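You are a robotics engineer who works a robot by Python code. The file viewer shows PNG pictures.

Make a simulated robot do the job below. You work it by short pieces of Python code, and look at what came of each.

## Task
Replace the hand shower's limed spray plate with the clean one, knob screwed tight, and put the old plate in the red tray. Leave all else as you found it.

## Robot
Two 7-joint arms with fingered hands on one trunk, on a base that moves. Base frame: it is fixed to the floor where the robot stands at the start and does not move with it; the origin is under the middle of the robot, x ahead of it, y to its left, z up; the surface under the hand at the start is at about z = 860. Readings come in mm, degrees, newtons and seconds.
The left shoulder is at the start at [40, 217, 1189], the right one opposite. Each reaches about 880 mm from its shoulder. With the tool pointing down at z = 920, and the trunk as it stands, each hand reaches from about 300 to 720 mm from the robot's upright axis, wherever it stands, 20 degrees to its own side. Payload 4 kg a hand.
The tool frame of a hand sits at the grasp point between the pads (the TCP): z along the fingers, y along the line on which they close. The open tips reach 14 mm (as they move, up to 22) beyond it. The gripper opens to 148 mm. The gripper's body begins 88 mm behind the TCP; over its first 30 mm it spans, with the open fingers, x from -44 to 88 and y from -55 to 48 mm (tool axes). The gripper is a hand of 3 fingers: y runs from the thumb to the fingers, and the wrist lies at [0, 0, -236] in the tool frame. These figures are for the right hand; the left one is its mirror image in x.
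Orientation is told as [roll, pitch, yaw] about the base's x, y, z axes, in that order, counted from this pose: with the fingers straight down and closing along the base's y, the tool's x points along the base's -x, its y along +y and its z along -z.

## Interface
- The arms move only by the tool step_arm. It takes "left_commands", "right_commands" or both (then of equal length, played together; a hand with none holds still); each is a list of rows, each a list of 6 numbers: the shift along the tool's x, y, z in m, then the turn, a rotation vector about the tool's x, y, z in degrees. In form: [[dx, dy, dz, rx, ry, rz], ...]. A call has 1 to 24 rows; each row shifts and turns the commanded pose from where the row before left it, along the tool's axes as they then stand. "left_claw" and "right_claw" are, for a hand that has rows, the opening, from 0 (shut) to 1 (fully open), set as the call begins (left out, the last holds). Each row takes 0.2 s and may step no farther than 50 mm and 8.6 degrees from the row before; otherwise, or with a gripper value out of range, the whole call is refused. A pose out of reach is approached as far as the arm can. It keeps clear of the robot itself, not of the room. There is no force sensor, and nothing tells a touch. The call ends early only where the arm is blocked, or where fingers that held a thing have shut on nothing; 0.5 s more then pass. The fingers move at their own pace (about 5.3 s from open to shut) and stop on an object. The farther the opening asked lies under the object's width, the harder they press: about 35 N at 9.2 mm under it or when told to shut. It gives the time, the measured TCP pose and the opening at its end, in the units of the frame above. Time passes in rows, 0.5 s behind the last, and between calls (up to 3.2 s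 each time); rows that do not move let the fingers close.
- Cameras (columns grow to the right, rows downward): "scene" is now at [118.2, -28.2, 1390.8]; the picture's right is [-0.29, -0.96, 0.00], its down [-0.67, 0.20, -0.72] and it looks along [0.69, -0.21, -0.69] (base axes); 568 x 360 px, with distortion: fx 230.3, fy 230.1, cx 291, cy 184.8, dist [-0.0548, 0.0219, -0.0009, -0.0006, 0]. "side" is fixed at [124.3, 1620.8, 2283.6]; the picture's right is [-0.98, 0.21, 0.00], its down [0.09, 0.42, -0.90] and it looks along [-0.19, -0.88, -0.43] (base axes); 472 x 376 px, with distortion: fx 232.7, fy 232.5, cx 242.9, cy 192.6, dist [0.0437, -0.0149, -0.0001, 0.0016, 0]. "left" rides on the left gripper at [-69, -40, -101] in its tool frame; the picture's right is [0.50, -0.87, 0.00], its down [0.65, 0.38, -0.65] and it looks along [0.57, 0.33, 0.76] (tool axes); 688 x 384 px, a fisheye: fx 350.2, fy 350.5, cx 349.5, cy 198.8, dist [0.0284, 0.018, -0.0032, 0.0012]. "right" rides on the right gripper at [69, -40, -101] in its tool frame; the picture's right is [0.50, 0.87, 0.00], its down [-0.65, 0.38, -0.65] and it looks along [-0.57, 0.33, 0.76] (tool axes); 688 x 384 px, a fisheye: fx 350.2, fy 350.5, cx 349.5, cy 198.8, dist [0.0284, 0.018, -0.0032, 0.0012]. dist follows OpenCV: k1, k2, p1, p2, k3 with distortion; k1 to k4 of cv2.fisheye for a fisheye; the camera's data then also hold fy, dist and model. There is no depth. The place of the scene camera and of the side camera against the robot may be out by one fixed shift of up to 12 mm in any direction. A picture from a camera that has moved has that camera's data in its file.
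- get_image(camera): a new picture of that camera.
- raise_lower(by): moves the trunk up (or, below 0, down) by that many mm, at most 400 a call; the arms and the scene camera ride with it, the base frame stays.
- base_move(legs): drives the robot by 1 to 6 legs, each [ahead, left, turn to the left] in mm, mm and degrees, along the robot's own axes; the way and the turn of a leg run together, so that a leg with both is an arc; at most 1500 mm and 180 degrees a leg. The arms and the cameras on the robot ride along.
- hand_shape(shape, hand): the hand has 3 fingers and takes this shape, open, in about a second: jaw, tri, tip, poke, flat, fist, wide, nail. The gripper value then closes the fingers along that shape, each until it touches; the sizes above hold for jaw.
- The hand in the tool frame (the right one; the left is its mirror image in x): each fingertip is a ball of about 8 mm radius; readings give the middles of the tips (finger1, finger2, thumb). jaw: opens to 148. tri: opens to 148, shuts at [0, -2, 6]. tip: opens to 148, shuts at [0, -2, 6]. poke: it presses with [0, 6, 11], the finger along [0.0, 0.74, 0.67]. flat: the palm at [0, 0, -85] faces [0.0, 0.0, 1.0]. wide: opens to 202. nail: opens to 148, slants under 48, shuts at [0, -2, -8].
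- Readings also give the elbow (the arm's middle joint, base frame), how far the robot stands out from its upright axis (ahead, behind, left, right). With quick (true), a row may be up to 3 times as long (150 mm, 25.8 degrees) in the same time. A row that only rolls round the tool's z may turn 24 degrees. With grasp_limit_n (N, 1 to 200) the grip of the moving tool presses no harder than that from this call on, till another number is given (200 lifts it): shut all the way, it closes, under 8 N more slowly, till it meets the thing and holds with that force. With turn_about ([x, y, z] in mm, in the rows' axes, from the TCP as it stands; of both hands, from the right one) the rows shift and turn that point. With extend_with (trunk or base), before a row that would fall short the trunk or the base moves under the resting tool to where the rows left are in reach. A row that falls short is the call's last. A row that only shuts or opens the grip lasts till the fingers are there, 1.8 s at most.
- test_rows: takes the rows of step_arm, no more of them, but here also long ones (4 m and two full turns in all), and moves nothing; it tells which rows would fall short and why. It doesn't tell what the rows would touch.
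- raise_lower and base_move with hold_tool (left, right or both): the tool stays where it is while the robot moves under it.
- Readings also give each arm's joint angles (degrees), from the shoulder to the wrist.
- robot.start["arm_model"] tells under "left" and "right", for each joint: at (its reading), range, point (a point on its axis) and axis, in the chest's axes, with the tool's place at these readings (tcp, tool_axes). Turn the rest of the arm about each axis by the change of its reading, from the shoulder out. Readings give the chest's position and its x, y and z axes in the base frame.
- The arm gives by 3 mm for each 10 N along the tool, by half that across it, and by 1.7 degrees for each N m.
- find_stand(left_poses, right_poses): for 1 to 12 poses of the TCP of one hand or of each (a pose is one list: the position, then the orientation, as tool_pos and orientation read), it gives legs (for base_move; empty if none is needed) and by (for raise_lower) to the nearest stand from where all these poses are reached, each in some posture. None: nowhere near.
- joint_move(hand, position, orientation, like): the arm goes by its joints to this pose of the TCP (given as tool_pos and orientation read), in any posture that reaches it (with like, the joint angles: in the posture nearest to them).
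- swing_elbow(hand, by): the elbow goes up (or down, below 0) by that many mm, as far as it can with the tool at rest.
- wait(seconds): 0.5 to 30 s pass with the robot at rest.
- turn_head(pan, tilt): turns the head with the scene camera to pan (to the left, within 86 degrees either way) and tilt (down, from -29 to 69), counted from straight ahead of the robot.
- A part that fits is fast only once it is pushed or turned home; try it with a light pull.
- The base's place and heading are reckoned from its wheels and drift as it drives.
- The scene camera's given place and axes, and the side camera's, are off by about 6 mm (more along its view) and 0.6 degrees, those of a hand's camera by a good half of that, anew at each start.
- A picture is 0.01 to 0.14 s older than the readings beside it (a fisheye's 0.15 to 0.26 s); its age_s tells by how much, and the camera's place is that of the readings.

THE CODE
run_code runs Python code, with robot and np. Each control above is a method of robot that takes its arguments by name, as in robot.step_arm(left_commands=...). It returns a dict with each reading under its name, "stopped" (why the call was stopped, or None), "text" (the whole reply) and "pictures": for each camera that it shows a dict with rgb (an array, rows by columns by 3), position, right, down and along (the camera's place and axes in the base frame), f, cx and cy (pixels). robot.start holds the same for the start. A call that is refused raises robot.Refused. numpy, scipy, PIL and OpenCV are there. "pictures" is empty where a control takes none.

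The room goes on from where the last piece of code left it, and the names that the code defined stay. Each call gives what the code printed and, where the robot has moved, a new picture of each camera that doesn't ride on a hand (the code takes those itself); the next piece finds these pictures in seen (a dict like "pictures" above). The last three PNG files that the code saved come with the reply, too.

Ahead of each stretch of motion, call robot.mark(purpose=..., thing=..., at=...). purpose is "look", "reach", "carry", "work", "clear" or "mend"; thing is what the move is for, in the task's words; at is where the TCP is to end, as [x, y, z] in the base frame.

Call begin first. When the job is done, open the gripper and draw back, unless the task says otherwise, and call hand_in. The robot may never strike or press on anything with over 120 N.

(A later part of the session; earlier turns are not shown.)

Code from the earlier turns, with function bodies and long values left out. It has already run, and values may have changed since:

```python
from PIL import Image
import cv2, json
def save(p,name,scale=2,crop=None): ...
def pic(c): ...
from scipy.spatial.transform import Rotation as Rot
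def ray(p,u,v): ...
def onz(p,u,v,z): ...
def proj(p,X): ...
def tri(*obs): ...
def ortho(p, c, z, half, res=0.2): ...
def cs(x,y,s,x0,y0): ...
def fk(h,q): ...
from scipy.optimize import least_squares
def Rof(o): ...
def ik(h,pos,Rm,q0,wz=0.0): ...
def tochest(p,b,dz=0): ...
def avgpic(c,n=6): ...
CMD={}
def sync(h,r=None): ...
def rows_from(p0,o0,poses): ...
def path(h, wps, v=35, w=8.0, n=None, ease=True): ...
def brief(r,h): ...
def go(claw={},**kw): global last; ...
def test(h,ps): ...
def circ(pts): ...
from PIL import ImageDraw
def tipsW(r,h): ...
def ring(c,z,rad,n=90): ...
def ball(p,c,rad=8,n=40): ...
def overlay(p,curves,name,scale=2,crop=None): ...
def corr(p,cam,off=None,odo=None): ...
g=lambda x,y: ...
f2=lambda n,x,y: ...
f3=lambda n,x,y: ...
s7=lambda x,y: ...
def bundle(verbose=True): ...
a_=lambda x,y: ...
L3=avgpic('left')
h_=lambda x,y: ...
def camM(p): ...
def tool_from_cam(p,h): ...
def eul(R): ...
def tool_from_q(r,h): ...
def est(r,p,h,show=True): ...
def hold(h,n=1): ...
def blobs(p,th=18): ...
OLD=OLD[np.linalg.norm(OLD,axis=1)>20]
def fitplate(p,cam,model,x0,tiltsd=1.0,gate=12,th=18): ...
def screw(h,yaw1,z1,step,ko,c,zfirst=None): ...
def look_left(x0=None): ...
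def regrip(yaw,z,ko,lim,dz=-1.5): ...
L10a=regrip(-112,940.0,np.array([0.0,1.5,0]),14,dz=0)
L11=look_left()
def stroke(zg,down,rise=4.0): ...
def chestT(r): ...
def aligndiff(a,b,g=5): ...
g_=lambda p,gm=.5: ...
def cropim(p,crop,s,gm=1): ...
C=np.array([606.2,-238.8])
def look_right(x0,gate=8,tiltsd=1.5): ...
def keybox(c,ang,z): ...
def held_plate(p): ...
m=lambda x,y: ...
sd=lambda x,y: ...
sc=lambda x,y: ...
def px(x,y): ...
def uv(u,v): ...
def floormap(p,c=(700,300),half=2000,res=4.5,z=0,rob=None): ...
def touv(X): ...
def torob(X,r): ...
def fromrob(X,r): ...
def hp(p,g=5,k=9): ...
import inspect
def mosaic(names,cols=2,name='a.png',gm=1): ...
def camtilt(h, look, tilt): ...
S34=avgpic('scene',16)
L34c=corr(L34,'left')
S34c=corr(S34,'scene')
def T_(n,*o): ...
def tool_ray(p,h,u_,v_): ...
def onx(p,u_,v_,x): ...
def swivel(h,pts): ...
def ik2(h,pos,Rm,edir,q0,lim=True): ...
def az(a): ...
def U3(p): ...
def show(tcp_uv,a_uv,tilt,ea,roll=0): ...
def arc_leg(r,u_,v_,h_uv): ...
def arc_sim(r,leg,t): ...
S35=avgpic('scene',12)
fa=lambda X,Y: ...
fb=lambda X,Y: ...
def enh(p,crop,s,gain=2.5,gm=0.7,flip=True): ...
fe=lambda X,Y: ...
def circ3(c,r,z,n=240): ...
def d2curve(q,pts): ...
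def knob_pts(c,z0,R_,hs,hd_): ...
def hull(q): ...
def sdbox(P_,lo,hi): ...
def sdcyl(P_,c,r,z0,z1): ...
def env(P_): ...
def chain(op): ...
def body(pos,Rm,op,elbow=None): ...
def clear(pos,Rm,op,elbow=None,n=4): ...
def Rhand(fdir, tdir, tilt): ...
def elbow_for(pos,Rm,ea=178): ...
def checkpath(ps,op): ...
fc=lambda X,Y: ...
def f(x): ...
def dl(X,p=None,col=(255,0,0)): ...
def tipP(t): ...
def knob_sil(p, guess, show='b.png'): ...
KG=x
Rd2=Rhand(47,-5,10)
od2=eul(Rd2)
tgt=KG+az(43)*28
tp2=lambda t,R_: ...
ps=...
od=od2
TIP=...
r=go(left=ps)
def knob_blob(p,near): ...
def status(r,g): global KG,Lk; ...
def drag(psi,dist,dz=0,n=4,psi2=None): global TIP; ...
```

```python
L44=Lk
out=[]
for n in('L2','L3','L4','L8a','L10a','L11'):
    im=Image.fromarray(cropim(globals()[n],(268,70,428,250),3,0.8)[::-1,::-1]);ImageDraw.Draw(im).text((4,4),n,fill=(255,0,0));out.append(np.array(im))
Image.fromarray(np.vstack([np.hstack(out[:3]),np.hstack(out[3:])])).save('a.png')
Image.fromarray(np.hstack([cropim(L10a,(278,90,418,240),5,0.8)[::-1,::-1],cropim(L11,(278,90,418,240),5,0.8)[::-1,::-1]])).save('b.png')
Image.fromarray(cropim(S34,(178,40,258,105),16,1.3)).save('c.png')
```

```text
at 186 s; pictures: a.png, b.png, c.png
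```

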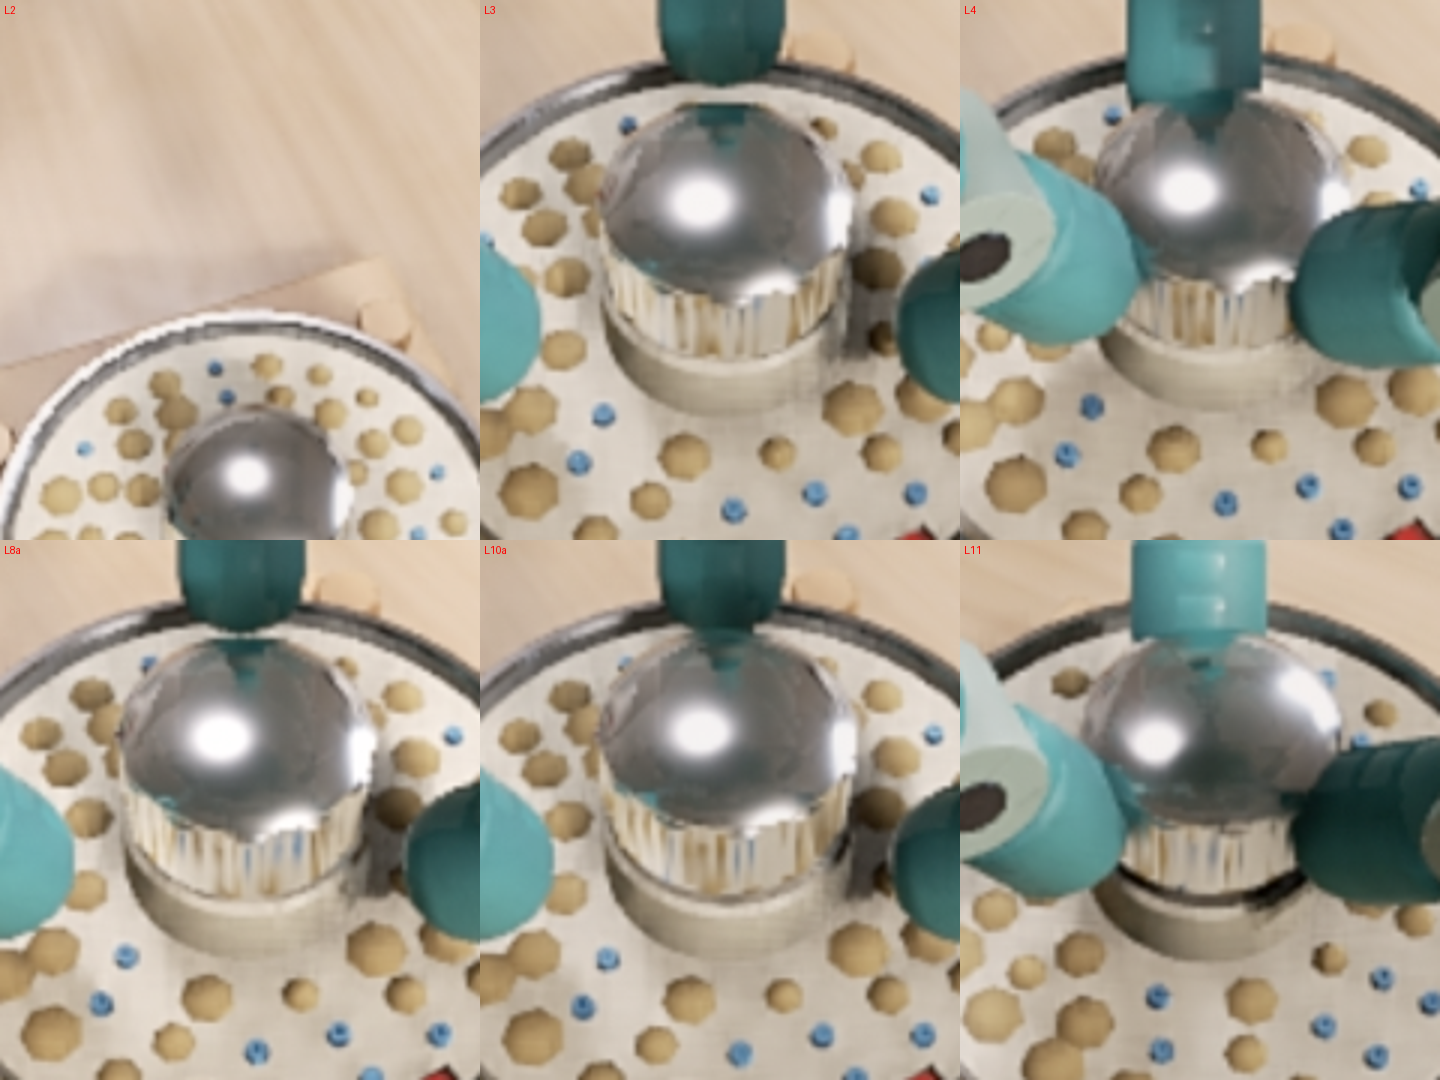

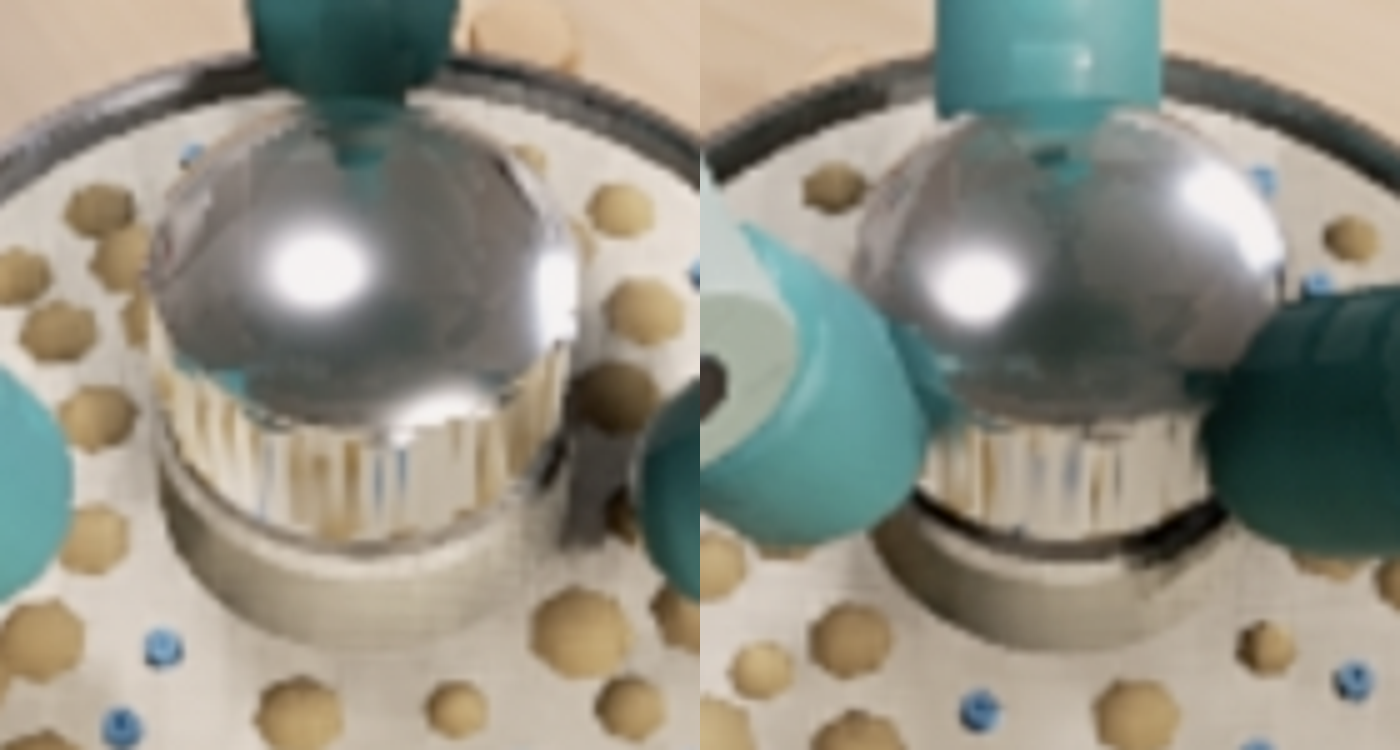

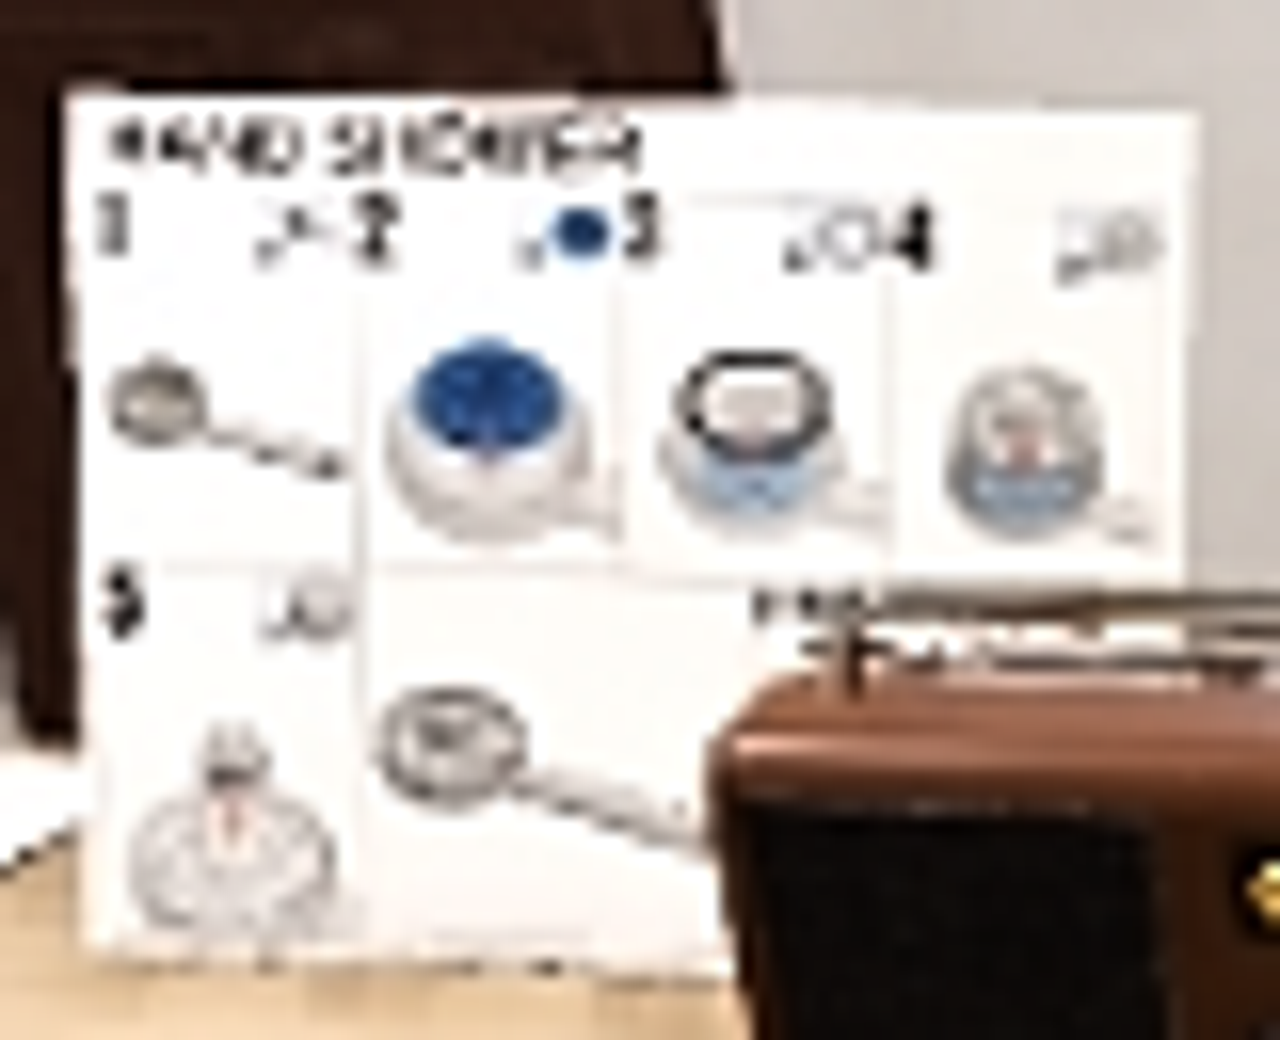

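```python
fd=lambda X,Y:(418-X/5-.5,240-Y/5-.5)
def toolcam(p,h='left'):
    q=corr(p,h);t,R=tool_from_cam(p,h);q=dict(q);q['position']=R.T@(q['position']-t)
    for k in('right','down','along'): q[k]=R.T@q[k]
    return q
tt_=np.linspace(0,2*np.pi,49);UC=np.c_[np.cos(tt_),np.sin(tt_),0*tt_]
def kmodel(c,R_,hs,hd_,rv=(0,0)):
    # tool frame, z toward tips; c = bottom centre
    M=Rot.from_rotvec([rv[0],rv[1],0],degrees=True).as_matrix()
    rings=[UC*R_,UC*R_-[0,0,hs]]+[UC*R_*np.cos(a)-[0,0,hs+hd_*np.sin(a)] for a in np.radians([15,30,45,60,75,89])]
    return [r@M.T+c for r in rings]
def kres(q,rings,out,rim): return np.r_[d2curve(hull(proj(q,np.vstack(rings))),out),d2curve(proj(q,rings[1]),rim) if len(rim) else []]
o10=np.array([fd(*q) for q in[(148,265),(170,190),(230,132),(310,103),(420,106),(500,140),(560,200),(580,280),(568,410),(520,485),(450,527),(360,542),(270,525),(205,478),(160,400)]]);r10=np.array([fd(*q) for q in[(200,365),(280,417),(360,430),(450,420),(530,370)]])
o11=np.array([fd(*q) for q in[(158,270),(185,185),(245,125),(470,120),(545,175),(587,250),(225,490),(290,530),(370,542),(450,528),(500,500)]]);r11=np.array([fd(*q) for q in[(290,418),(370,428),(460,415)]])
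fg=lambda X,Y:(428-X/3-.5,250-Y/3-.5)
o3=np.array([fg(a-480,b) for a,b in[(599,210),(615,155),(660,113),(720,102),(790,115),(835,160),(853,215),(845,285),(810,330),(770,351),(725,358),(670,347),(630,318),(604,275)]]);r3=np.array([fg(a-480,b) for a,b in[(625,258),(670,287),(725,297),(780,287),(825,256)]])
for n,p,o,rm in(('L3',L3,o3,r3),('L10a',L10a,o10,r10),('L11',L11,o11,r11)):
    q=toolcam(p);x,n_,e_=fitplate(p,'left',OLD,[*C,915,0,0,0],tiltsd=1.5);t,R=tool_from_cam(p,'left');loc=R.T@(x[:3]-t)
    s=least_squares(lambda y:kres(q,kmodel(np.array([loc[0]+.5*y[4],loc[1]-.87*y[4],y[0]]),*y[1:4]),o,rm),[10,15.7,12,5,0],diff_step=1e-3)
    print(n,'plate in tool',loc,n_,e_,'knob bottom z,R,hs,hd,lat',s.x,np.abs(s.fun).max().round(2),'above plate',(loc[2]-s.x[0]).round(2))
    s=least_squares(lambda y:kres(q,kmodel(y[:3],16,y[3],y[4]),o,rm),[0.1,1,10,12,5],diff_step=1e-3);print('    R=16:',s.x,np.abs(s.fun).max().round(2))
# finger balls in L11 and L3
def ballfit(q,pts,r=8):
    D=np.array([ray(q,*p_)[1] for p_ in pts]);o=q['position']
    s=least_squares(lambda c:np.linalg.norm(np.cross(D,c-o),axis=1)-r,o+D.mean(0)*120);return s.x
q=toolcam(L11)
for nm,pts in(('thumb',[fd(a-700,b) for a,b in[(885,320),(915,380),(925,440),(905,495),(860,532),(800,545),(750,532)]]),('f150',[fd(a-700,b) for a,b in[(1260,320),(1222,375),(1208,440),(1225,497),(1270,540),(1330,556),(1380,550)]])):
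    D=np.array([ray(q,*p_)[1] for p_ in pts]);o=q['position'];e=az(270 if nm=='thumb' else 150)
    s=least_squares(lambda y:np.linalg.norm(np.cross(D,e*y[0]+[0,0,y[1]]-o),axis=1)-y[2],[24,5,8]);print(nm,s.x,np.abs(s.fun).max())
```

```text
L3 plate in tool [ 0.27  1.5  25.09] 10 0.28 knob bottom z,R,hs,hd,lat [13.59 15.11 13.44 -0.14  0.06] 2.13 above plate 11.5
    R=16: [ 4.33  3.81 20.14 14.24 -0.97] 2.13
L10a plate in tool [-0.66  1.35 23.79] 9 0.27 knob bottom z,R,hs,hd,lat [11.4  15.13 14.34 -1.13 -0.03] 1.86 above plate 12.39
    R=16: [ 3.16  3.64 17.6  15.16 -1.38] 1.86
L11 plate in tool [-0.46  1.45 24.73] 10 0.19 knob bottom z,R,hs,hd,lat [ 11.83  14.98  14.53 -21.13  -0.45] 0.81 above plate 12.9
    R=16: [ 3.92  4.59 19.33 15.56  1.96] 0.82
thumb [19.4   3.63  8.79] 0.3898572031377352
f150 [23.26  1.57  8.89] 0.2287726462711852
at 186 s; pictures: none, as the robot has not moved
```

```python
Rg=Rhand(59,25,4);og=eul(Rg);print(og)
keep=CMD['left']
p1=[(tipP(TIP+az(55)*3+[0,0,4]),od),(tipP(TIP+az(55)*5+[0,0,15]),od)]
CMD['left']=p1[-1]
Pc=U3([512.0,48.5,140])
ps=path('left',[(Pc,og)],n=19)
CMD['left']=keep
w=[]
for i,(p_,o_) in enumerate(ps):
    op=max(46,148-5.6*i);el,q,e=elbow_for(p_,Rof(o_),160);w.append(clear(p_,Rof(o_),op,el,1)[0])
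print(w)
```

```text
[   3.6     1.75 -110.74]
[(18.2, 'f150_dist', 'shelf'), (18.2, 'f150_dist', 'shelf'), (18.3, 'f150_dist', 'shelf'), (18.4, 'f150_dist', 'shelf'), (18.6, 'f150_dist', 'shelf'), (18.7, 'f150_dist', 'shelf'), (18.9, 'f150_dist', 'shelf'), (19.1, 'f150_dist', 'shelf'), (19.3, 'f150_dist', 'shelf'), (19.5, 'f150_dist', 'shelf'), (18.4, 'forearm', 'upper'), (14.8, 'forearm', 'upper'), (11.2, 'forearm', 'upper'), (7.7, 'forearm', 'upper'), (4.1, 'forearm', 'upper'), (0.6, 'forearm', 'upper'), (-2.9, 'forearm', 'upper'), (-6.4, 'forearm', 'upper'), (-8.1, 'forearm', 'upper')]
at 186 s; pictures: none, as the robot has not moved
```

```python
S35c=corr(S35,'scene')
fl=lambda X,Y:(500-X/5-.5,290-Y/5-.5);fs=lambda X,Y:(160+X/11-.5,150+Y/11-.5);f4=lambda X,Y:(150+X/9-.5,150+Y/9-.5)
def line_uz(*obs):
    A=[];b=[]
    for p,u_,v_ in obs:
        o,d=ray(p,u_,v_);o=touv(o);d=touv(d);n=np.array([d[2],-d[0]]);n/=np.linalg.norm(n);A.append(n);b.append(n@o[[0,2]])
    x=np.linalg.lstsq(np.array(A),np.array(b),rcond=None)[0];return x,np.array(A)@x-b
print('upper top',line_uz((L34c,*fl(800,678)),(S35c,*fs(600,98)),(S34c,*f4(700,570))))
print('upper bot',line_uz((L34c,*fl(800,702)),(S35c,*fs(600,127)),(S34c,*f4(700,595))))
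print('lower top',line_uz((L34c,*fl(800,1014)),(S35c,*fs(700,737)),(S34c,*f4(780,932))))
for ea in(160,170,180):
  for tilt,tdir in((4,25),(7,10),(9,5)):
    Rm=Rhand(59,tdir,tilt)
    for z in(137,121):
        pos=U3([512,48.5,z]);el,q,e=elbow_for(pos,Rm,ea);print(ea,tilt,z,[x for x in clear(pos,Rm,46,el,30) if x[1] in('forearm','wrist')][:3])
```

```text
upper top (array([507.68, 463.55]), array([ 0.54,  0.21, -0.74]))
upper bot (array([496.96, 456.82]), array([ 1.99,  0.78, -2.74]))
lower top (array([496.39,  83.56]), array([ 1.43,  1.12, -2.53]))
160 4 137 [(-6.5, 'forearm', 'upper'), (2.8, 'forearm', 'drawer'), (9.3, 'forearm', 'wall')]
160 4 121 [(1.7, 'forearm', 'upper'), (5.7, 'forearm', 'drawer'), (11.2, 'forearm', 'wall')]
160 7 137 [(4.3, 'forearm', 'upper'), (6.2, 'forearm', 'drawer'), (12.8, 'forearm', 'wall')]
160 7 121 [(8.5, 'forearm', 'drawer'), (12.7, 'forearm', 'upper'), (14.2, 'forearm', 'wall')]
160 9 137 [(8.2, 'forearm', 'drawer'), (11.6, 'forearm', 'upper'), (15.4, 'forearm', 'wall')]
160 9 121 [(10.2, 'forearm', 'drawer'), (16.1, 'forearm', 'wall'), (19.3, 'forearm', 'upper')]
170 4 137 [(-2.1, 'forearm', 'upper'), (7.7, 'forearm', 'drawer'), (11.9, 'forearm', 'wall')]
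170 4 121 [(7.4, 'forearm', 'upper'), (10.2, 'forearm', 'drawer'), (13.4, 'forearm', 'wall')]
170 7 137 [(8.9, 'forearm', 'upper'), (10.4, 'forearm', 'drawer'), (15.3, 'forearm', 'wall')]
170 7 121 [(12.3, 'forearm', 'drawer'), (16.0, 'forearm', 'wall'), (17.0, 'forearm', 'upper')]
170 9 137 [(11.9, 'forearm', 'drawer'), (16.2, 'forearm', 'upper'), (16.8, 'forearm', 'wall')]
170 9 121 [(13.3, 'forearm', 'drawer'), (17.4, 'forearm', 'wall'), (20.3, 'wrist', 'wall')]
180 4 137 [(2.1, 'forearm', 'upper'), (11.7, 'forearm', 'drawer'), (14.7, 'forearm', 'wall')]
180 4 121 [(11.2, 'forearm', 'upper'), (13.8, 'forearm', 'drawer'), (16.0, 'forearm', 'wall')]
180 7 137 [(12.3, 'forearm', 'upper'), (13.8, 'forearm', 'drawer'), (16.7, 'forearm', 'wall')]
180 7 121 [(15.3, 'forearm', 'drawer'), (17.4, 'forearm', 'wall'), (20.8, 'wrist', 'wall')]
180 9 137 [(14.9, 'forearm', 'drawer'), (18.3, 'forearm', 'upper'), (18.3, 'forearm', 'wall')]
180 9 121 [(16.1, 'forearm', 'drawer'), (18.3, 'forearm', 'wall'), (20.3, 'wrist', 'wall')]
at 186 s; pictures: none, as the robot has not moved
```

```python
src=inspect.getsource(env).replace('[505,-360,440]','[516,-360,444]');exec(src)
Rg=Rhand(59,15,6);og=eul(Rg)
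Pc=U3([511.0,47.5,137])
robot.mark(purpose='mend',thing='knob',at=[float(x) for x in U3([512.4,49.5,119])])
go(left=p1)
ps=path('left',[(Pc,og)],n=19)
r=go(left=ps,claw={'left':0.31},grasp_limit_n=14);r45=r
print('elbow',touv(r['left_elbow']),clear(np.array(r['left_tool_pos']),Rof(r['left_orientation']),46,np.array(r['left_elbow']),6))
L45=avgpic('left',20);L45c=corr(L45,'left')
Image.fromarray(enh(L45,(0,0,688,384),2,1.6)).save('a.png')
Image.fromarray(enh(L45,(268,70,428,230),6,1.6)).save('b.png')
R45=avgpic('right',16);Image.fromarray(enh(R45,(350,255,460,384),9,1.6,flip=False)).save('c.png')
```

```text
left t 186.6 pos [443.0, -152.2, 131.0] ori [10.0, 1.5, -122.8] open 148.0 | cmd [ 442.04 -151.95  130.62] [   9.9     1.38 -122.68] | stopped None
   tips [[-71.2, 40.3, 5.8], [71.8, 40.5, 5.8], [-0.5, -81.3, 6.2]] q [-44.9, 26.1, 8.7, 83.9, 36.7, -42.8, 49.6] chest [-30.3, -227.6, 830.1]
left t 190.8 pos [497.2, -129.2, 138.1] ori [5.8, 1.6, -110.8] open 46.0 | cmd [ 496.95 -128.53  137.  ] [   5.77    1.65 -110.72] | stopped None
   tips [[-26.7, 15.5, 6.6], [26.8, 16.1, 6.4], [-0.3, -31.5, 6.3]] q [-43.5, 33.7, 9.5, 75.8, 53.8, -44.4, 50.9] chest [-30.0, -227.6, 830.1]
elbow [334.69 120.36 592.5 ] [(8.5, 'forearm', 'drawer'), (10.0, 'far_prox', 'wall'), (11.3, 'far_mid', 'wall'), (13.1, 'forearm', 'upper'), (14.2, 'forearm', 'wall'), (18.0, 'far_dist', 'r1')]
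at 191 s; pictures: scene, side, a.png, b.png, c.png
```

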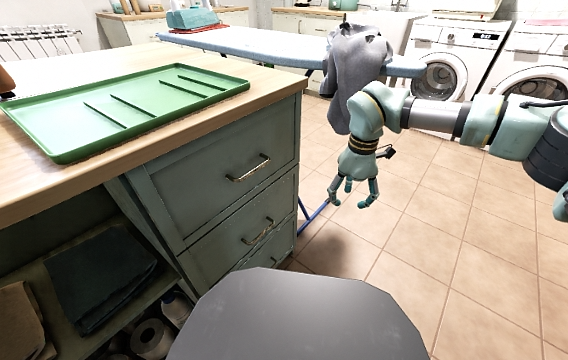

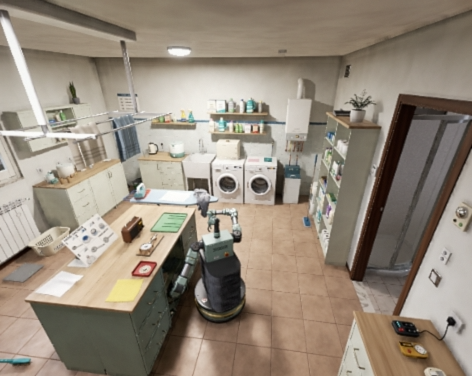

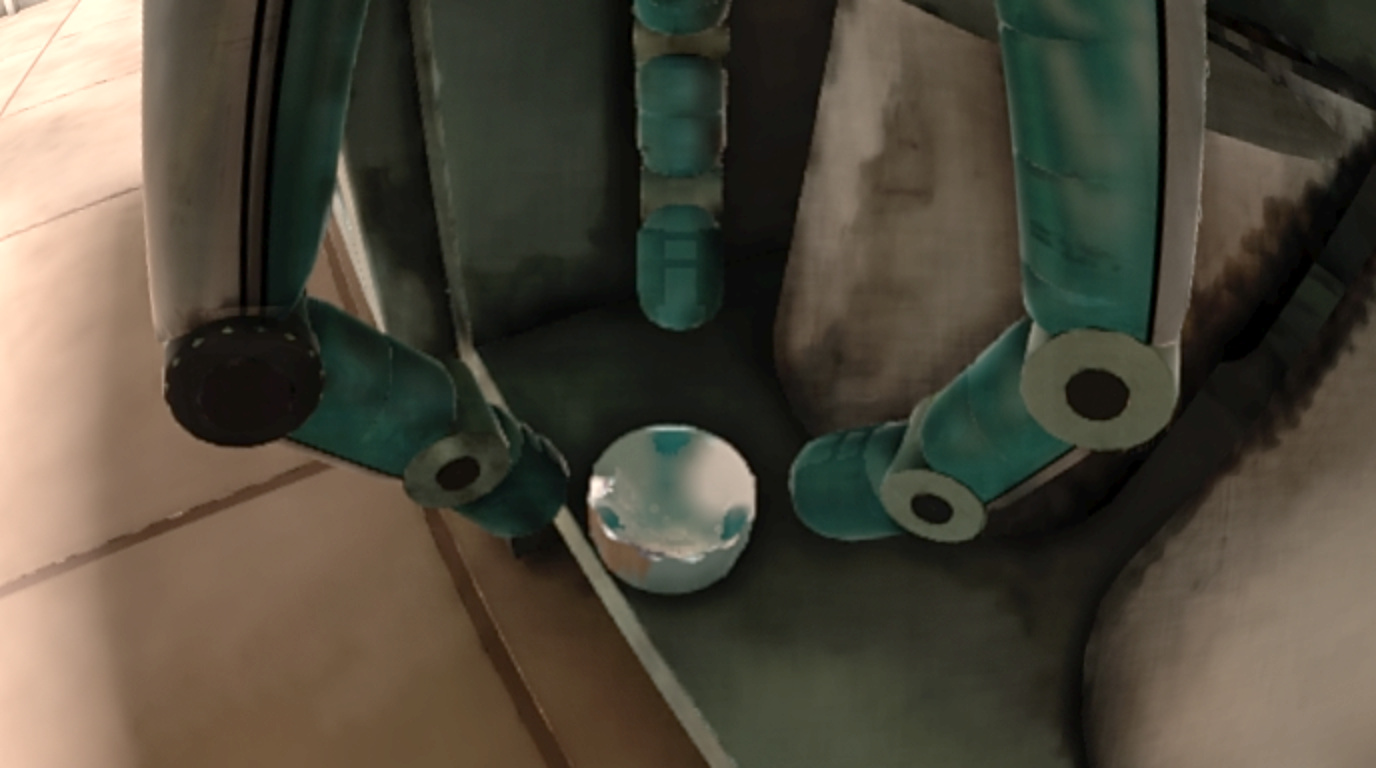

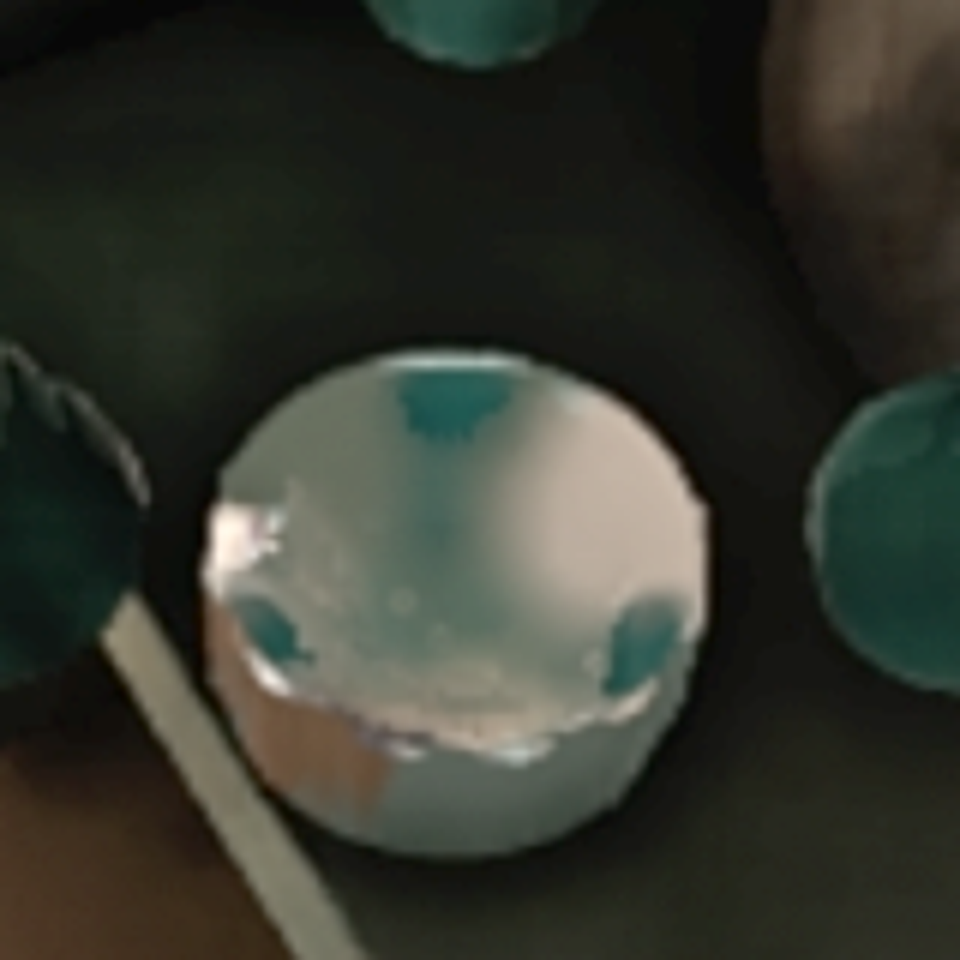

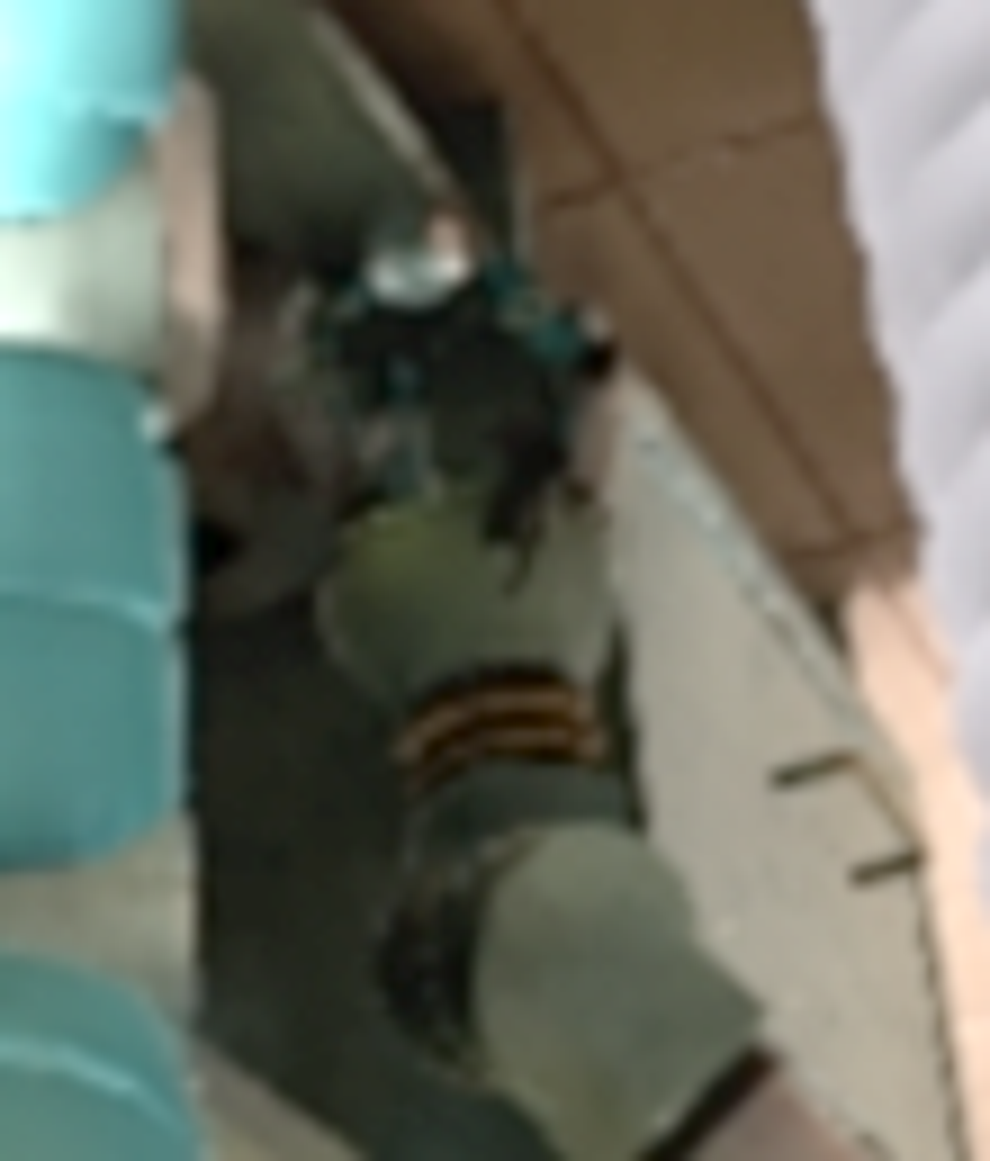

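```python
fh=lambda X,Y:(428-X/6-.5,230-Y/6-.5)
o45=np.array([fh(*q) for q in[(204,570),(222,480),(290,400),(370,360),(450,350),(540,363),(620,405),(680,465),(706,530),(704,610),(685,700),(635,780),(560,835),(460,856),(370,845),(290,805),(232,735),(208,650)]]);r45_=np.array([fh(*q) for q in[(275,695),(400,752),(520,758),(630,715)]])
def edges(p,guess):
    pc=corr(p,'left');g=(p['rgb'].astype(np.float32).mean(2)/255)**2.2
    H=hull(proj(pc,knob_pts(guess[:2],guess[2],16,12,7)));c=H[:-1].mean(0)
    sl=np.r_[0,np.cumsum(np.linalg.norm(np.diff(H,axis=0),axis=1))];ss=np.linspace(0,sl[-1],25)[:-1];E_=[]
    for q in np.c_[np.interp(ss,sl,H[:,0]),np.interp(ss,sl,H[:,1])]:
        n=(q-c)/np.linalg.norm(q-c);t=np.arange(-3,3.01,.2);S_=(q+t[:,None]*n).astype(np.float32)
        v=cv2.remap(g,S_[:,0][None],S_[:,1][None],cv2.INTER_CUBIC)[0];E_.append(S_[(-np.gradient(v)).argmax()])
    return np.array(E_,float)
o44=edges(L44,[512.36,49.49,107.5]);L44c=corr(L44,'left')
def f(x): return np.r_[d2curve(hull(proj(L44c,knob_pts(x[:2],x[5],x[2],x[3],x[4]))),o44),d2curve(proj(L45c,circ3(x[:2],x[2],x[5]+x[3])),r45_),d2curve(hull(proj(L45c,knob_pts(x[:2],x[5],x[2],x[3],x[4]))),o45)]
s=least_squares(f,[512,49,16,13,5,107],diff_step=1e-4);print(s.x,np.abs(s.fun).max());KF=s.x
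for z0 in(104,108,112):
    s=least_squares(lambda x:np.r_[d2curve(proj(L45c,circ3(x[:2],x[2],z0+x[3])),r45_),d2curve(hull(proj(L45c,knob_pts(x[:2],z0,x[2],x[3],5))),o45)],[512,49,16,13],diff_step=1e-4);print(z0,s.x,np.abs(s.fun).max())
print('edge',[touv(onz(L45c,*fa(*q),104)).round(1) for q in((470,346),(567,508),(735,765))],[touv(onz(L44c,*fa(*q),104)).round(1) for q in((488,174),(640,285),(940,505))])
print('tcp cam',touv(tool_from_cam(L45,'left')[0]),'reading',touv(r45['left_tool_pos']))
R45c=corr(R45,'right');fr=lambda X,Y:(350+X/9-.5,255+Y/9-.5)
print(proj(R45c,[U3([490.8,114,0]),U3([466.7,190.8,0]),U3([KF[0],KF[1],KF[5]+9])]),fr(505,100),fr(628,182),fr(418,258))
```

```text
[501.56  38.39  14.71  10.1    5.41 117.97] 5.119285001756664
104 [506.99  44.82  16.52  12.39] 1.0204485190256705
108 [505.46  42.71  15.98  11.98] 1.036017553138315
112 [503.94  40.6   15.44  11.56] 1.0459949591589899
edge [array([488. , 115.7, 104. ]), array([489.9,  58.3, 104. ]), array([491.4,  -4.6, 104. ])] [array([494.1, 117.9, 104. ]), array([495.4,  47.5, 104. ]), array([498.5, -39.8, 104. ])]
tcp cam [508.88  49.02 137.53] reading [511.66  46.97 138.1 ]
[[404.67 265.68]
 [418.5  275.43]
 [396.66 286.2 ]] (405.6111111111111, 265.6111111111111) (419.27777777777777, 274.72222222222223) (395.94444444444446, 283.1666666666667)
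at 191 s; pictures: none, as the robot has not moved
```

```python
Rg=Rhand(59,15,3);og=eul(Rg)
KO2=np.array([-0.5,1.3,6])
Pg=U3([506.9,40.3,115.3])-Rg@KO2
el,q,e=elbow_for(Pg,Rg,157);print(touv(Pg),clear(Pg,Rg,46,el,8))
ps=[(CMD['left'][0]*.45+Pg*.55+[0,0,4],CMD['left'][1]*.6+og*.4),(Pg+[0,0,6],CMD['left'][1]*.2+og*.8),(Pg+[0,0,2],og),(Pg,og)]
r=go(left=ps);r46=r
L46=avgpic('left',20);L46c=corr(L46,'left')
Image.fromarray(enh(L46,(0,0,688,384),2,1.6)).save('a.png')
Image.fromarray(np.hstack([enh(L46,(278,90,418,240),5,1.3,.8),cropim(L10a,(278,90,418,240),5,0.8)[::-1,::-1]])).save('b.png')
R46=avgpic('right',30);Image.fromarray(enh(R46,(375,262,425,312),20,1.6,flip=True)).save('c.png')
print(touv(tool_from_cam(L46,'left')[0]),touv(r['left_tool_pos']))
```

```text
[505.51  40.76 121.23] [(3.6, 'f150_dist', 'shelf'), (4.4, 'far_dist', 'shelf'), (7.8, 'forearm', 'drawer'), (12.1, 'thumb_dist', 'shelf'), (14.2, 'forearm', 'wall'), (14.4, 'forearm', 'upper'), (15.4, 'far_prox', 'wall'), (16.1, 'palm', 'r1')]
left t 192.1 pos [489.9, -131.7, 122.3] ori [3.0, 0.8, -110.8] open 46.0 | cmd [ 489.31 -132.96  121.23] [   2.88    0.83 -110.78] | stopped None
   tips [[-26.7, 15.5, 6.6], [26.8, 16.1, 6.4], [-0.3, -31.5, 6.3]] q [-40.2, 34.4, 6.5, 71.1, 58.7, -44.1, 47.0] chest [-30.0, -227.6, 830.1]
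[504.96  41.87 122.37] [505.64  42.15 122.3 ]
at 192 s; pictures: scene, side, a.png, b.png, c.png
```

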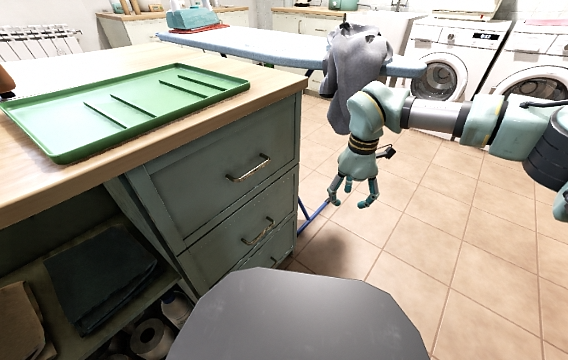

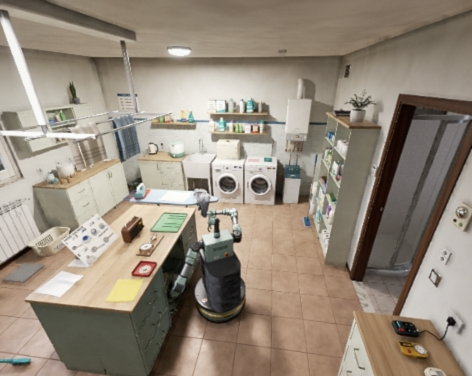

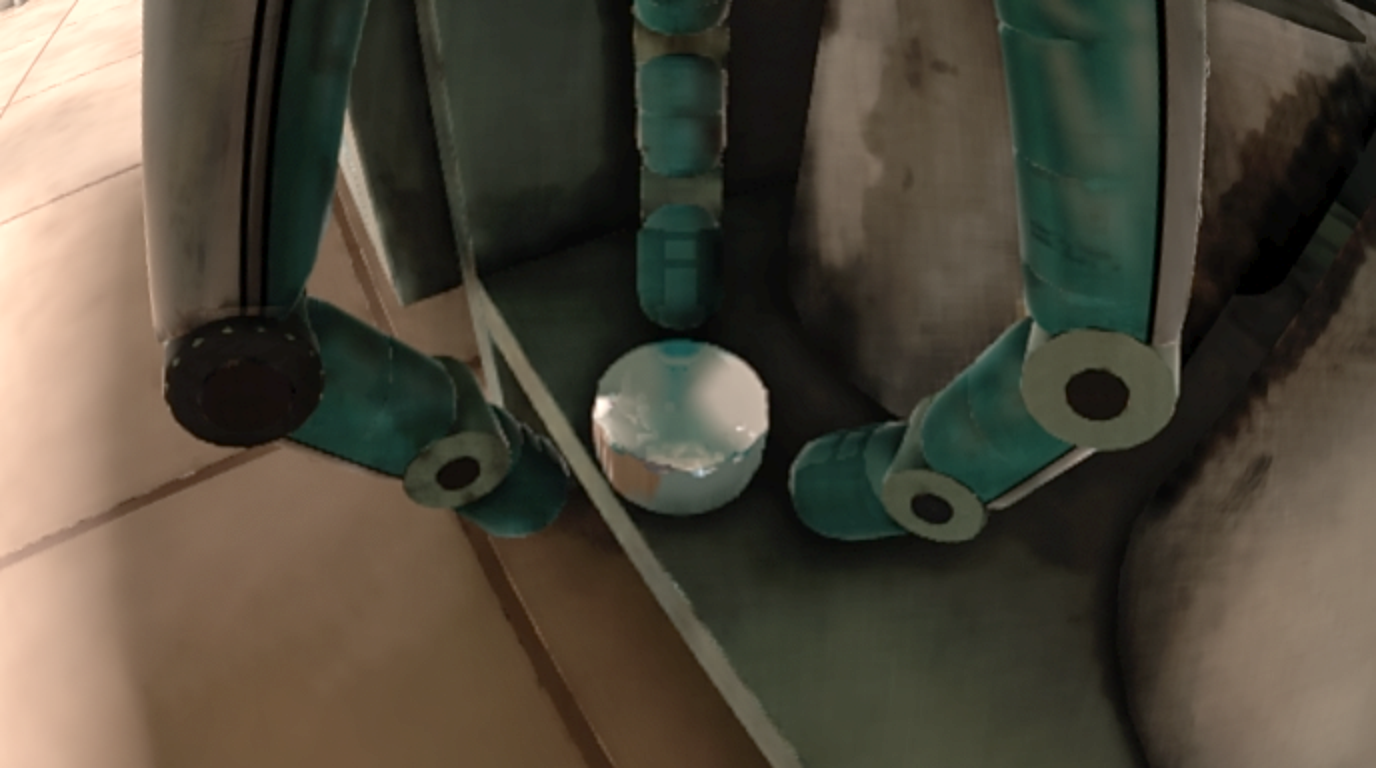

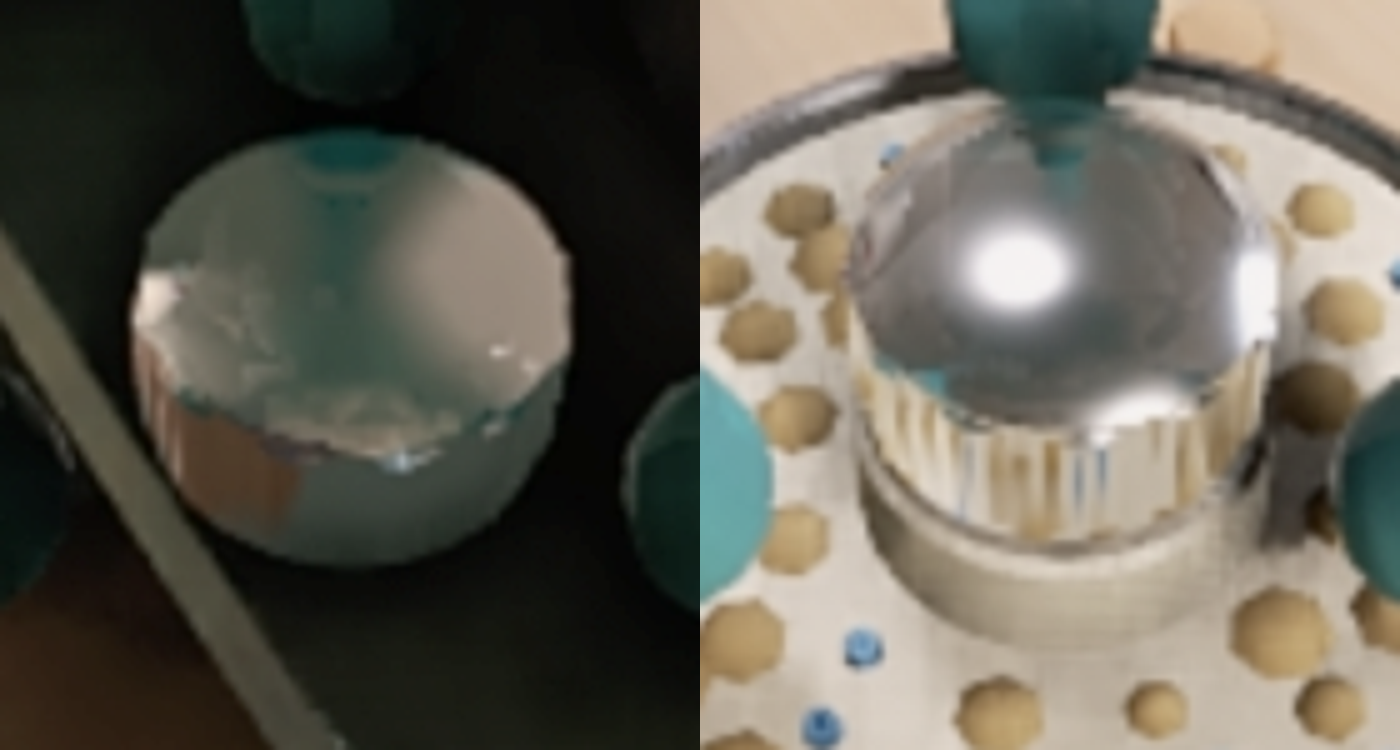

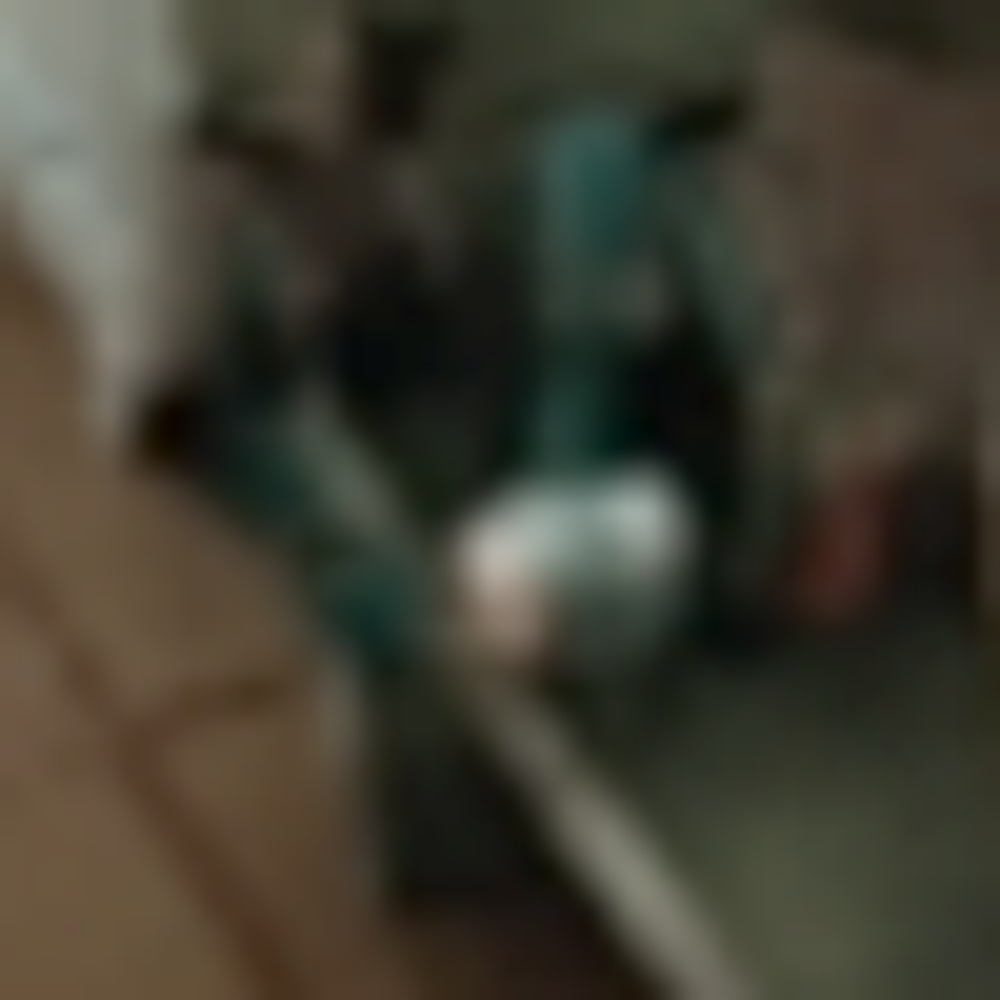

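```python
r=go(left=[(Pg+[0,0,-2.6],og)]);r47=r
L47=avgpic('left',20);L47c=corr(L47,'left')
Image.fromarray(np.hstack([enh(L47,(278,90,418,240),5,1.3,.8),enh(L46,(278,90,418,240),5,1.3,.8)])).save('b.png')
print(touv(tool_from_cam(L47,'left')[0]),touv(r['left_tool_pos']))
def shift(a,b,box):
    A=a['rgb'].astype(np.float32).mean(2);B=b['rgb'].astype(np.float32).mean(2);x0,y0,x1,y1=box
    W=np.array([[1,0,x0],[0,1,y0]],np.float32)
    try:
        cc,W=cv2.findTransformECC(A[y0:y1,x0:x1].copy(),B,W,cv2.MOTION_TRANSLATION,(3,100,1e-5),None,3);return (W[:,2]-[x0,y0]).round(2),round(cc,3)
    except cv2.error: return None
for n,b in dict(far=(320,225,376,300),thumb=(425,115,500,180),f150=(190,105,290,180),knob=(300,122,395,218),corner=(425,200,480,270)).items(): print(n,shift(L46,L47,b))
```

```text
left t 192.7 pos [490.7, -132.8, 120.4] ori [3.1, 0.8, -110.8] open 46.1 | cmd [ 489.31 -132.96  118.63] [   2.88    0.83 -110.78] | stopped None
   tips [[-25.8, 15.2, 6.3], [26.8, 16.1, 6.4], [-0.3, -31.5, 6.3]] q [-39.8, 34.3, 6.4, 70.5, 58.9, -43.7, 46.4] chest [-30.2, -227.7, 830.2]
[505.62  41.26 121.38] [506.77  41.38 120.4 ]
far (array([-0.03,  0.01]), 0.997)
thumb (array([-0.04,  0.04]), 0.997)
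f150 (array([-0.,  0.]), 0.998)
knob (array([0.46, 1.16]), 0.993)
corner (array([0.78, 0.94]), 0.992)
at 193 s; pictures: scene, side, b.png
```

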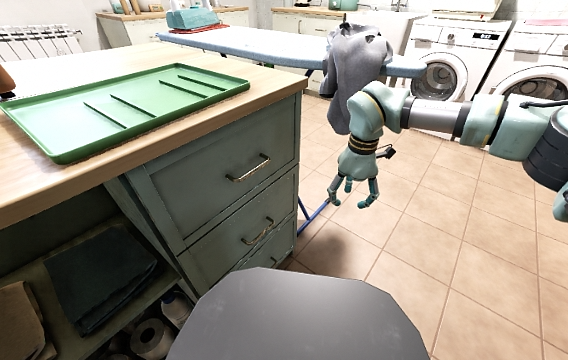

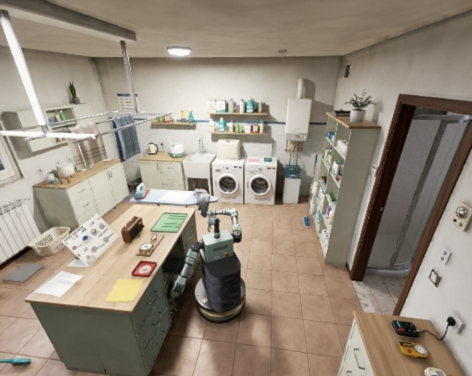

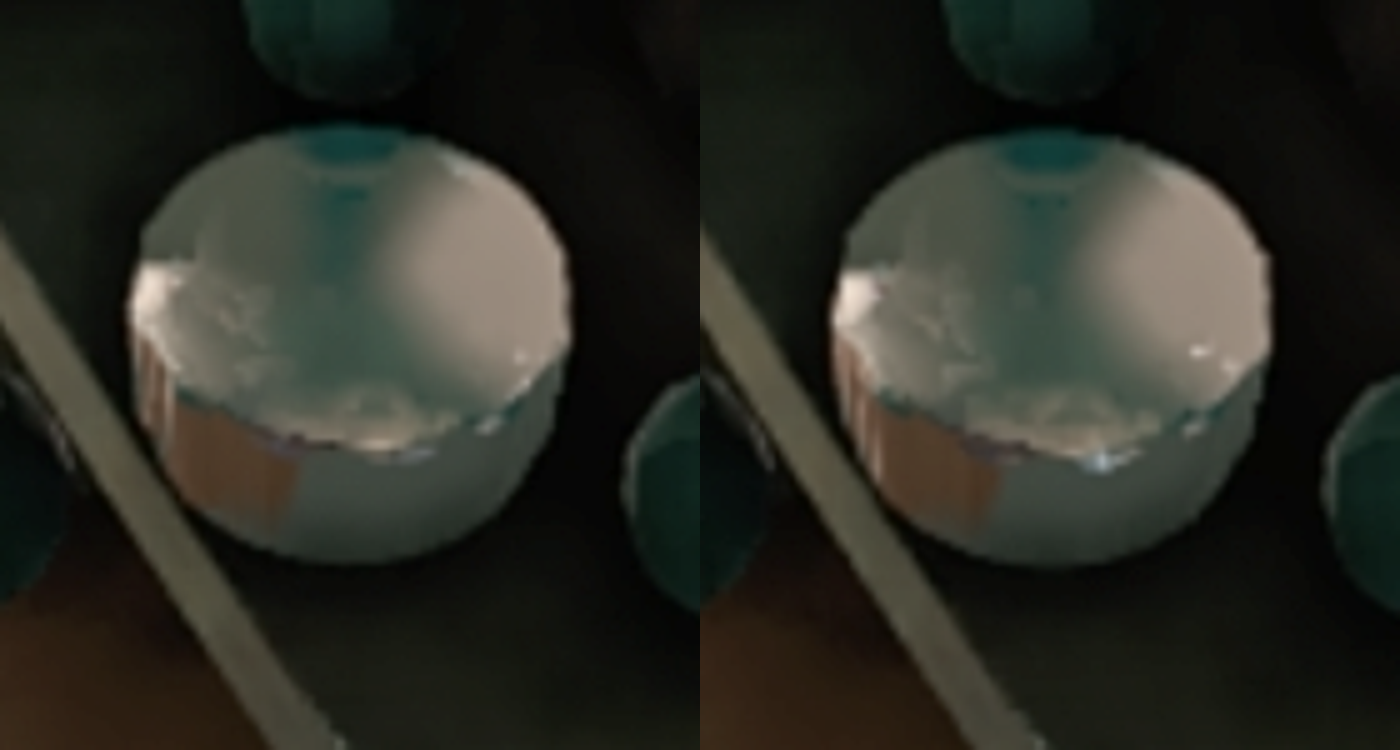

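```python
r=go(left=[(Pg+[0,0,-5.0],og)]);r48=r
L48=avgpic('left',20);L48c=corr(L48,'left')
Image.fromarray(np.hstack([enh(L48,(278,90,418,240),5,1.3,.8),enh(L47,(278,90,418,240),5,1.3,.8)])).save('b.png')
print(touv(tool_from_cam(L48,'left')[0]),touv(r['left_tool_pos']))
BOX=dict(far=(320,235,376,300),thumb=(425,115,500,180),f150=(190,105,290,180),knob=(300,122,395,218),corner=(425,200,480,270))
for n,b in BOX.items(): print(n,shift(L47,L48,b))
```

```text
left t 193.3 pos [491.0, -132.7, 121.1] ori [3.5, 0.6, -110.8] open 46.5 | cmd [ 489.31 -132.96  116.23] [   2.88    0.83 -110.78] | stopped None
   tips [[-26.2, 14.5, 4.9], [26.8, 16.1, 6.4], [-0.3, -31.5, 6.3]] q [-39.7, 34.3, 6.3, 70.0, 59.2, -43.2, 45.8] chest [-30.6, -227.7, 830.2]
[506.16  40.64 119.5 ] [507.02  41.58 121.1 ]
far (array([ 0.06, -0.05]), 0.984)
thumb (array([ 0.12, -0.02]), 0.993)
f150 (array([0.32, 0.06]), 0.955)
knob (array([2.2, 2.9]), 0.99)
corner (array([1.94, 1.81]), 0.984)
at 193 s; pictures: scene, side, b.png
```

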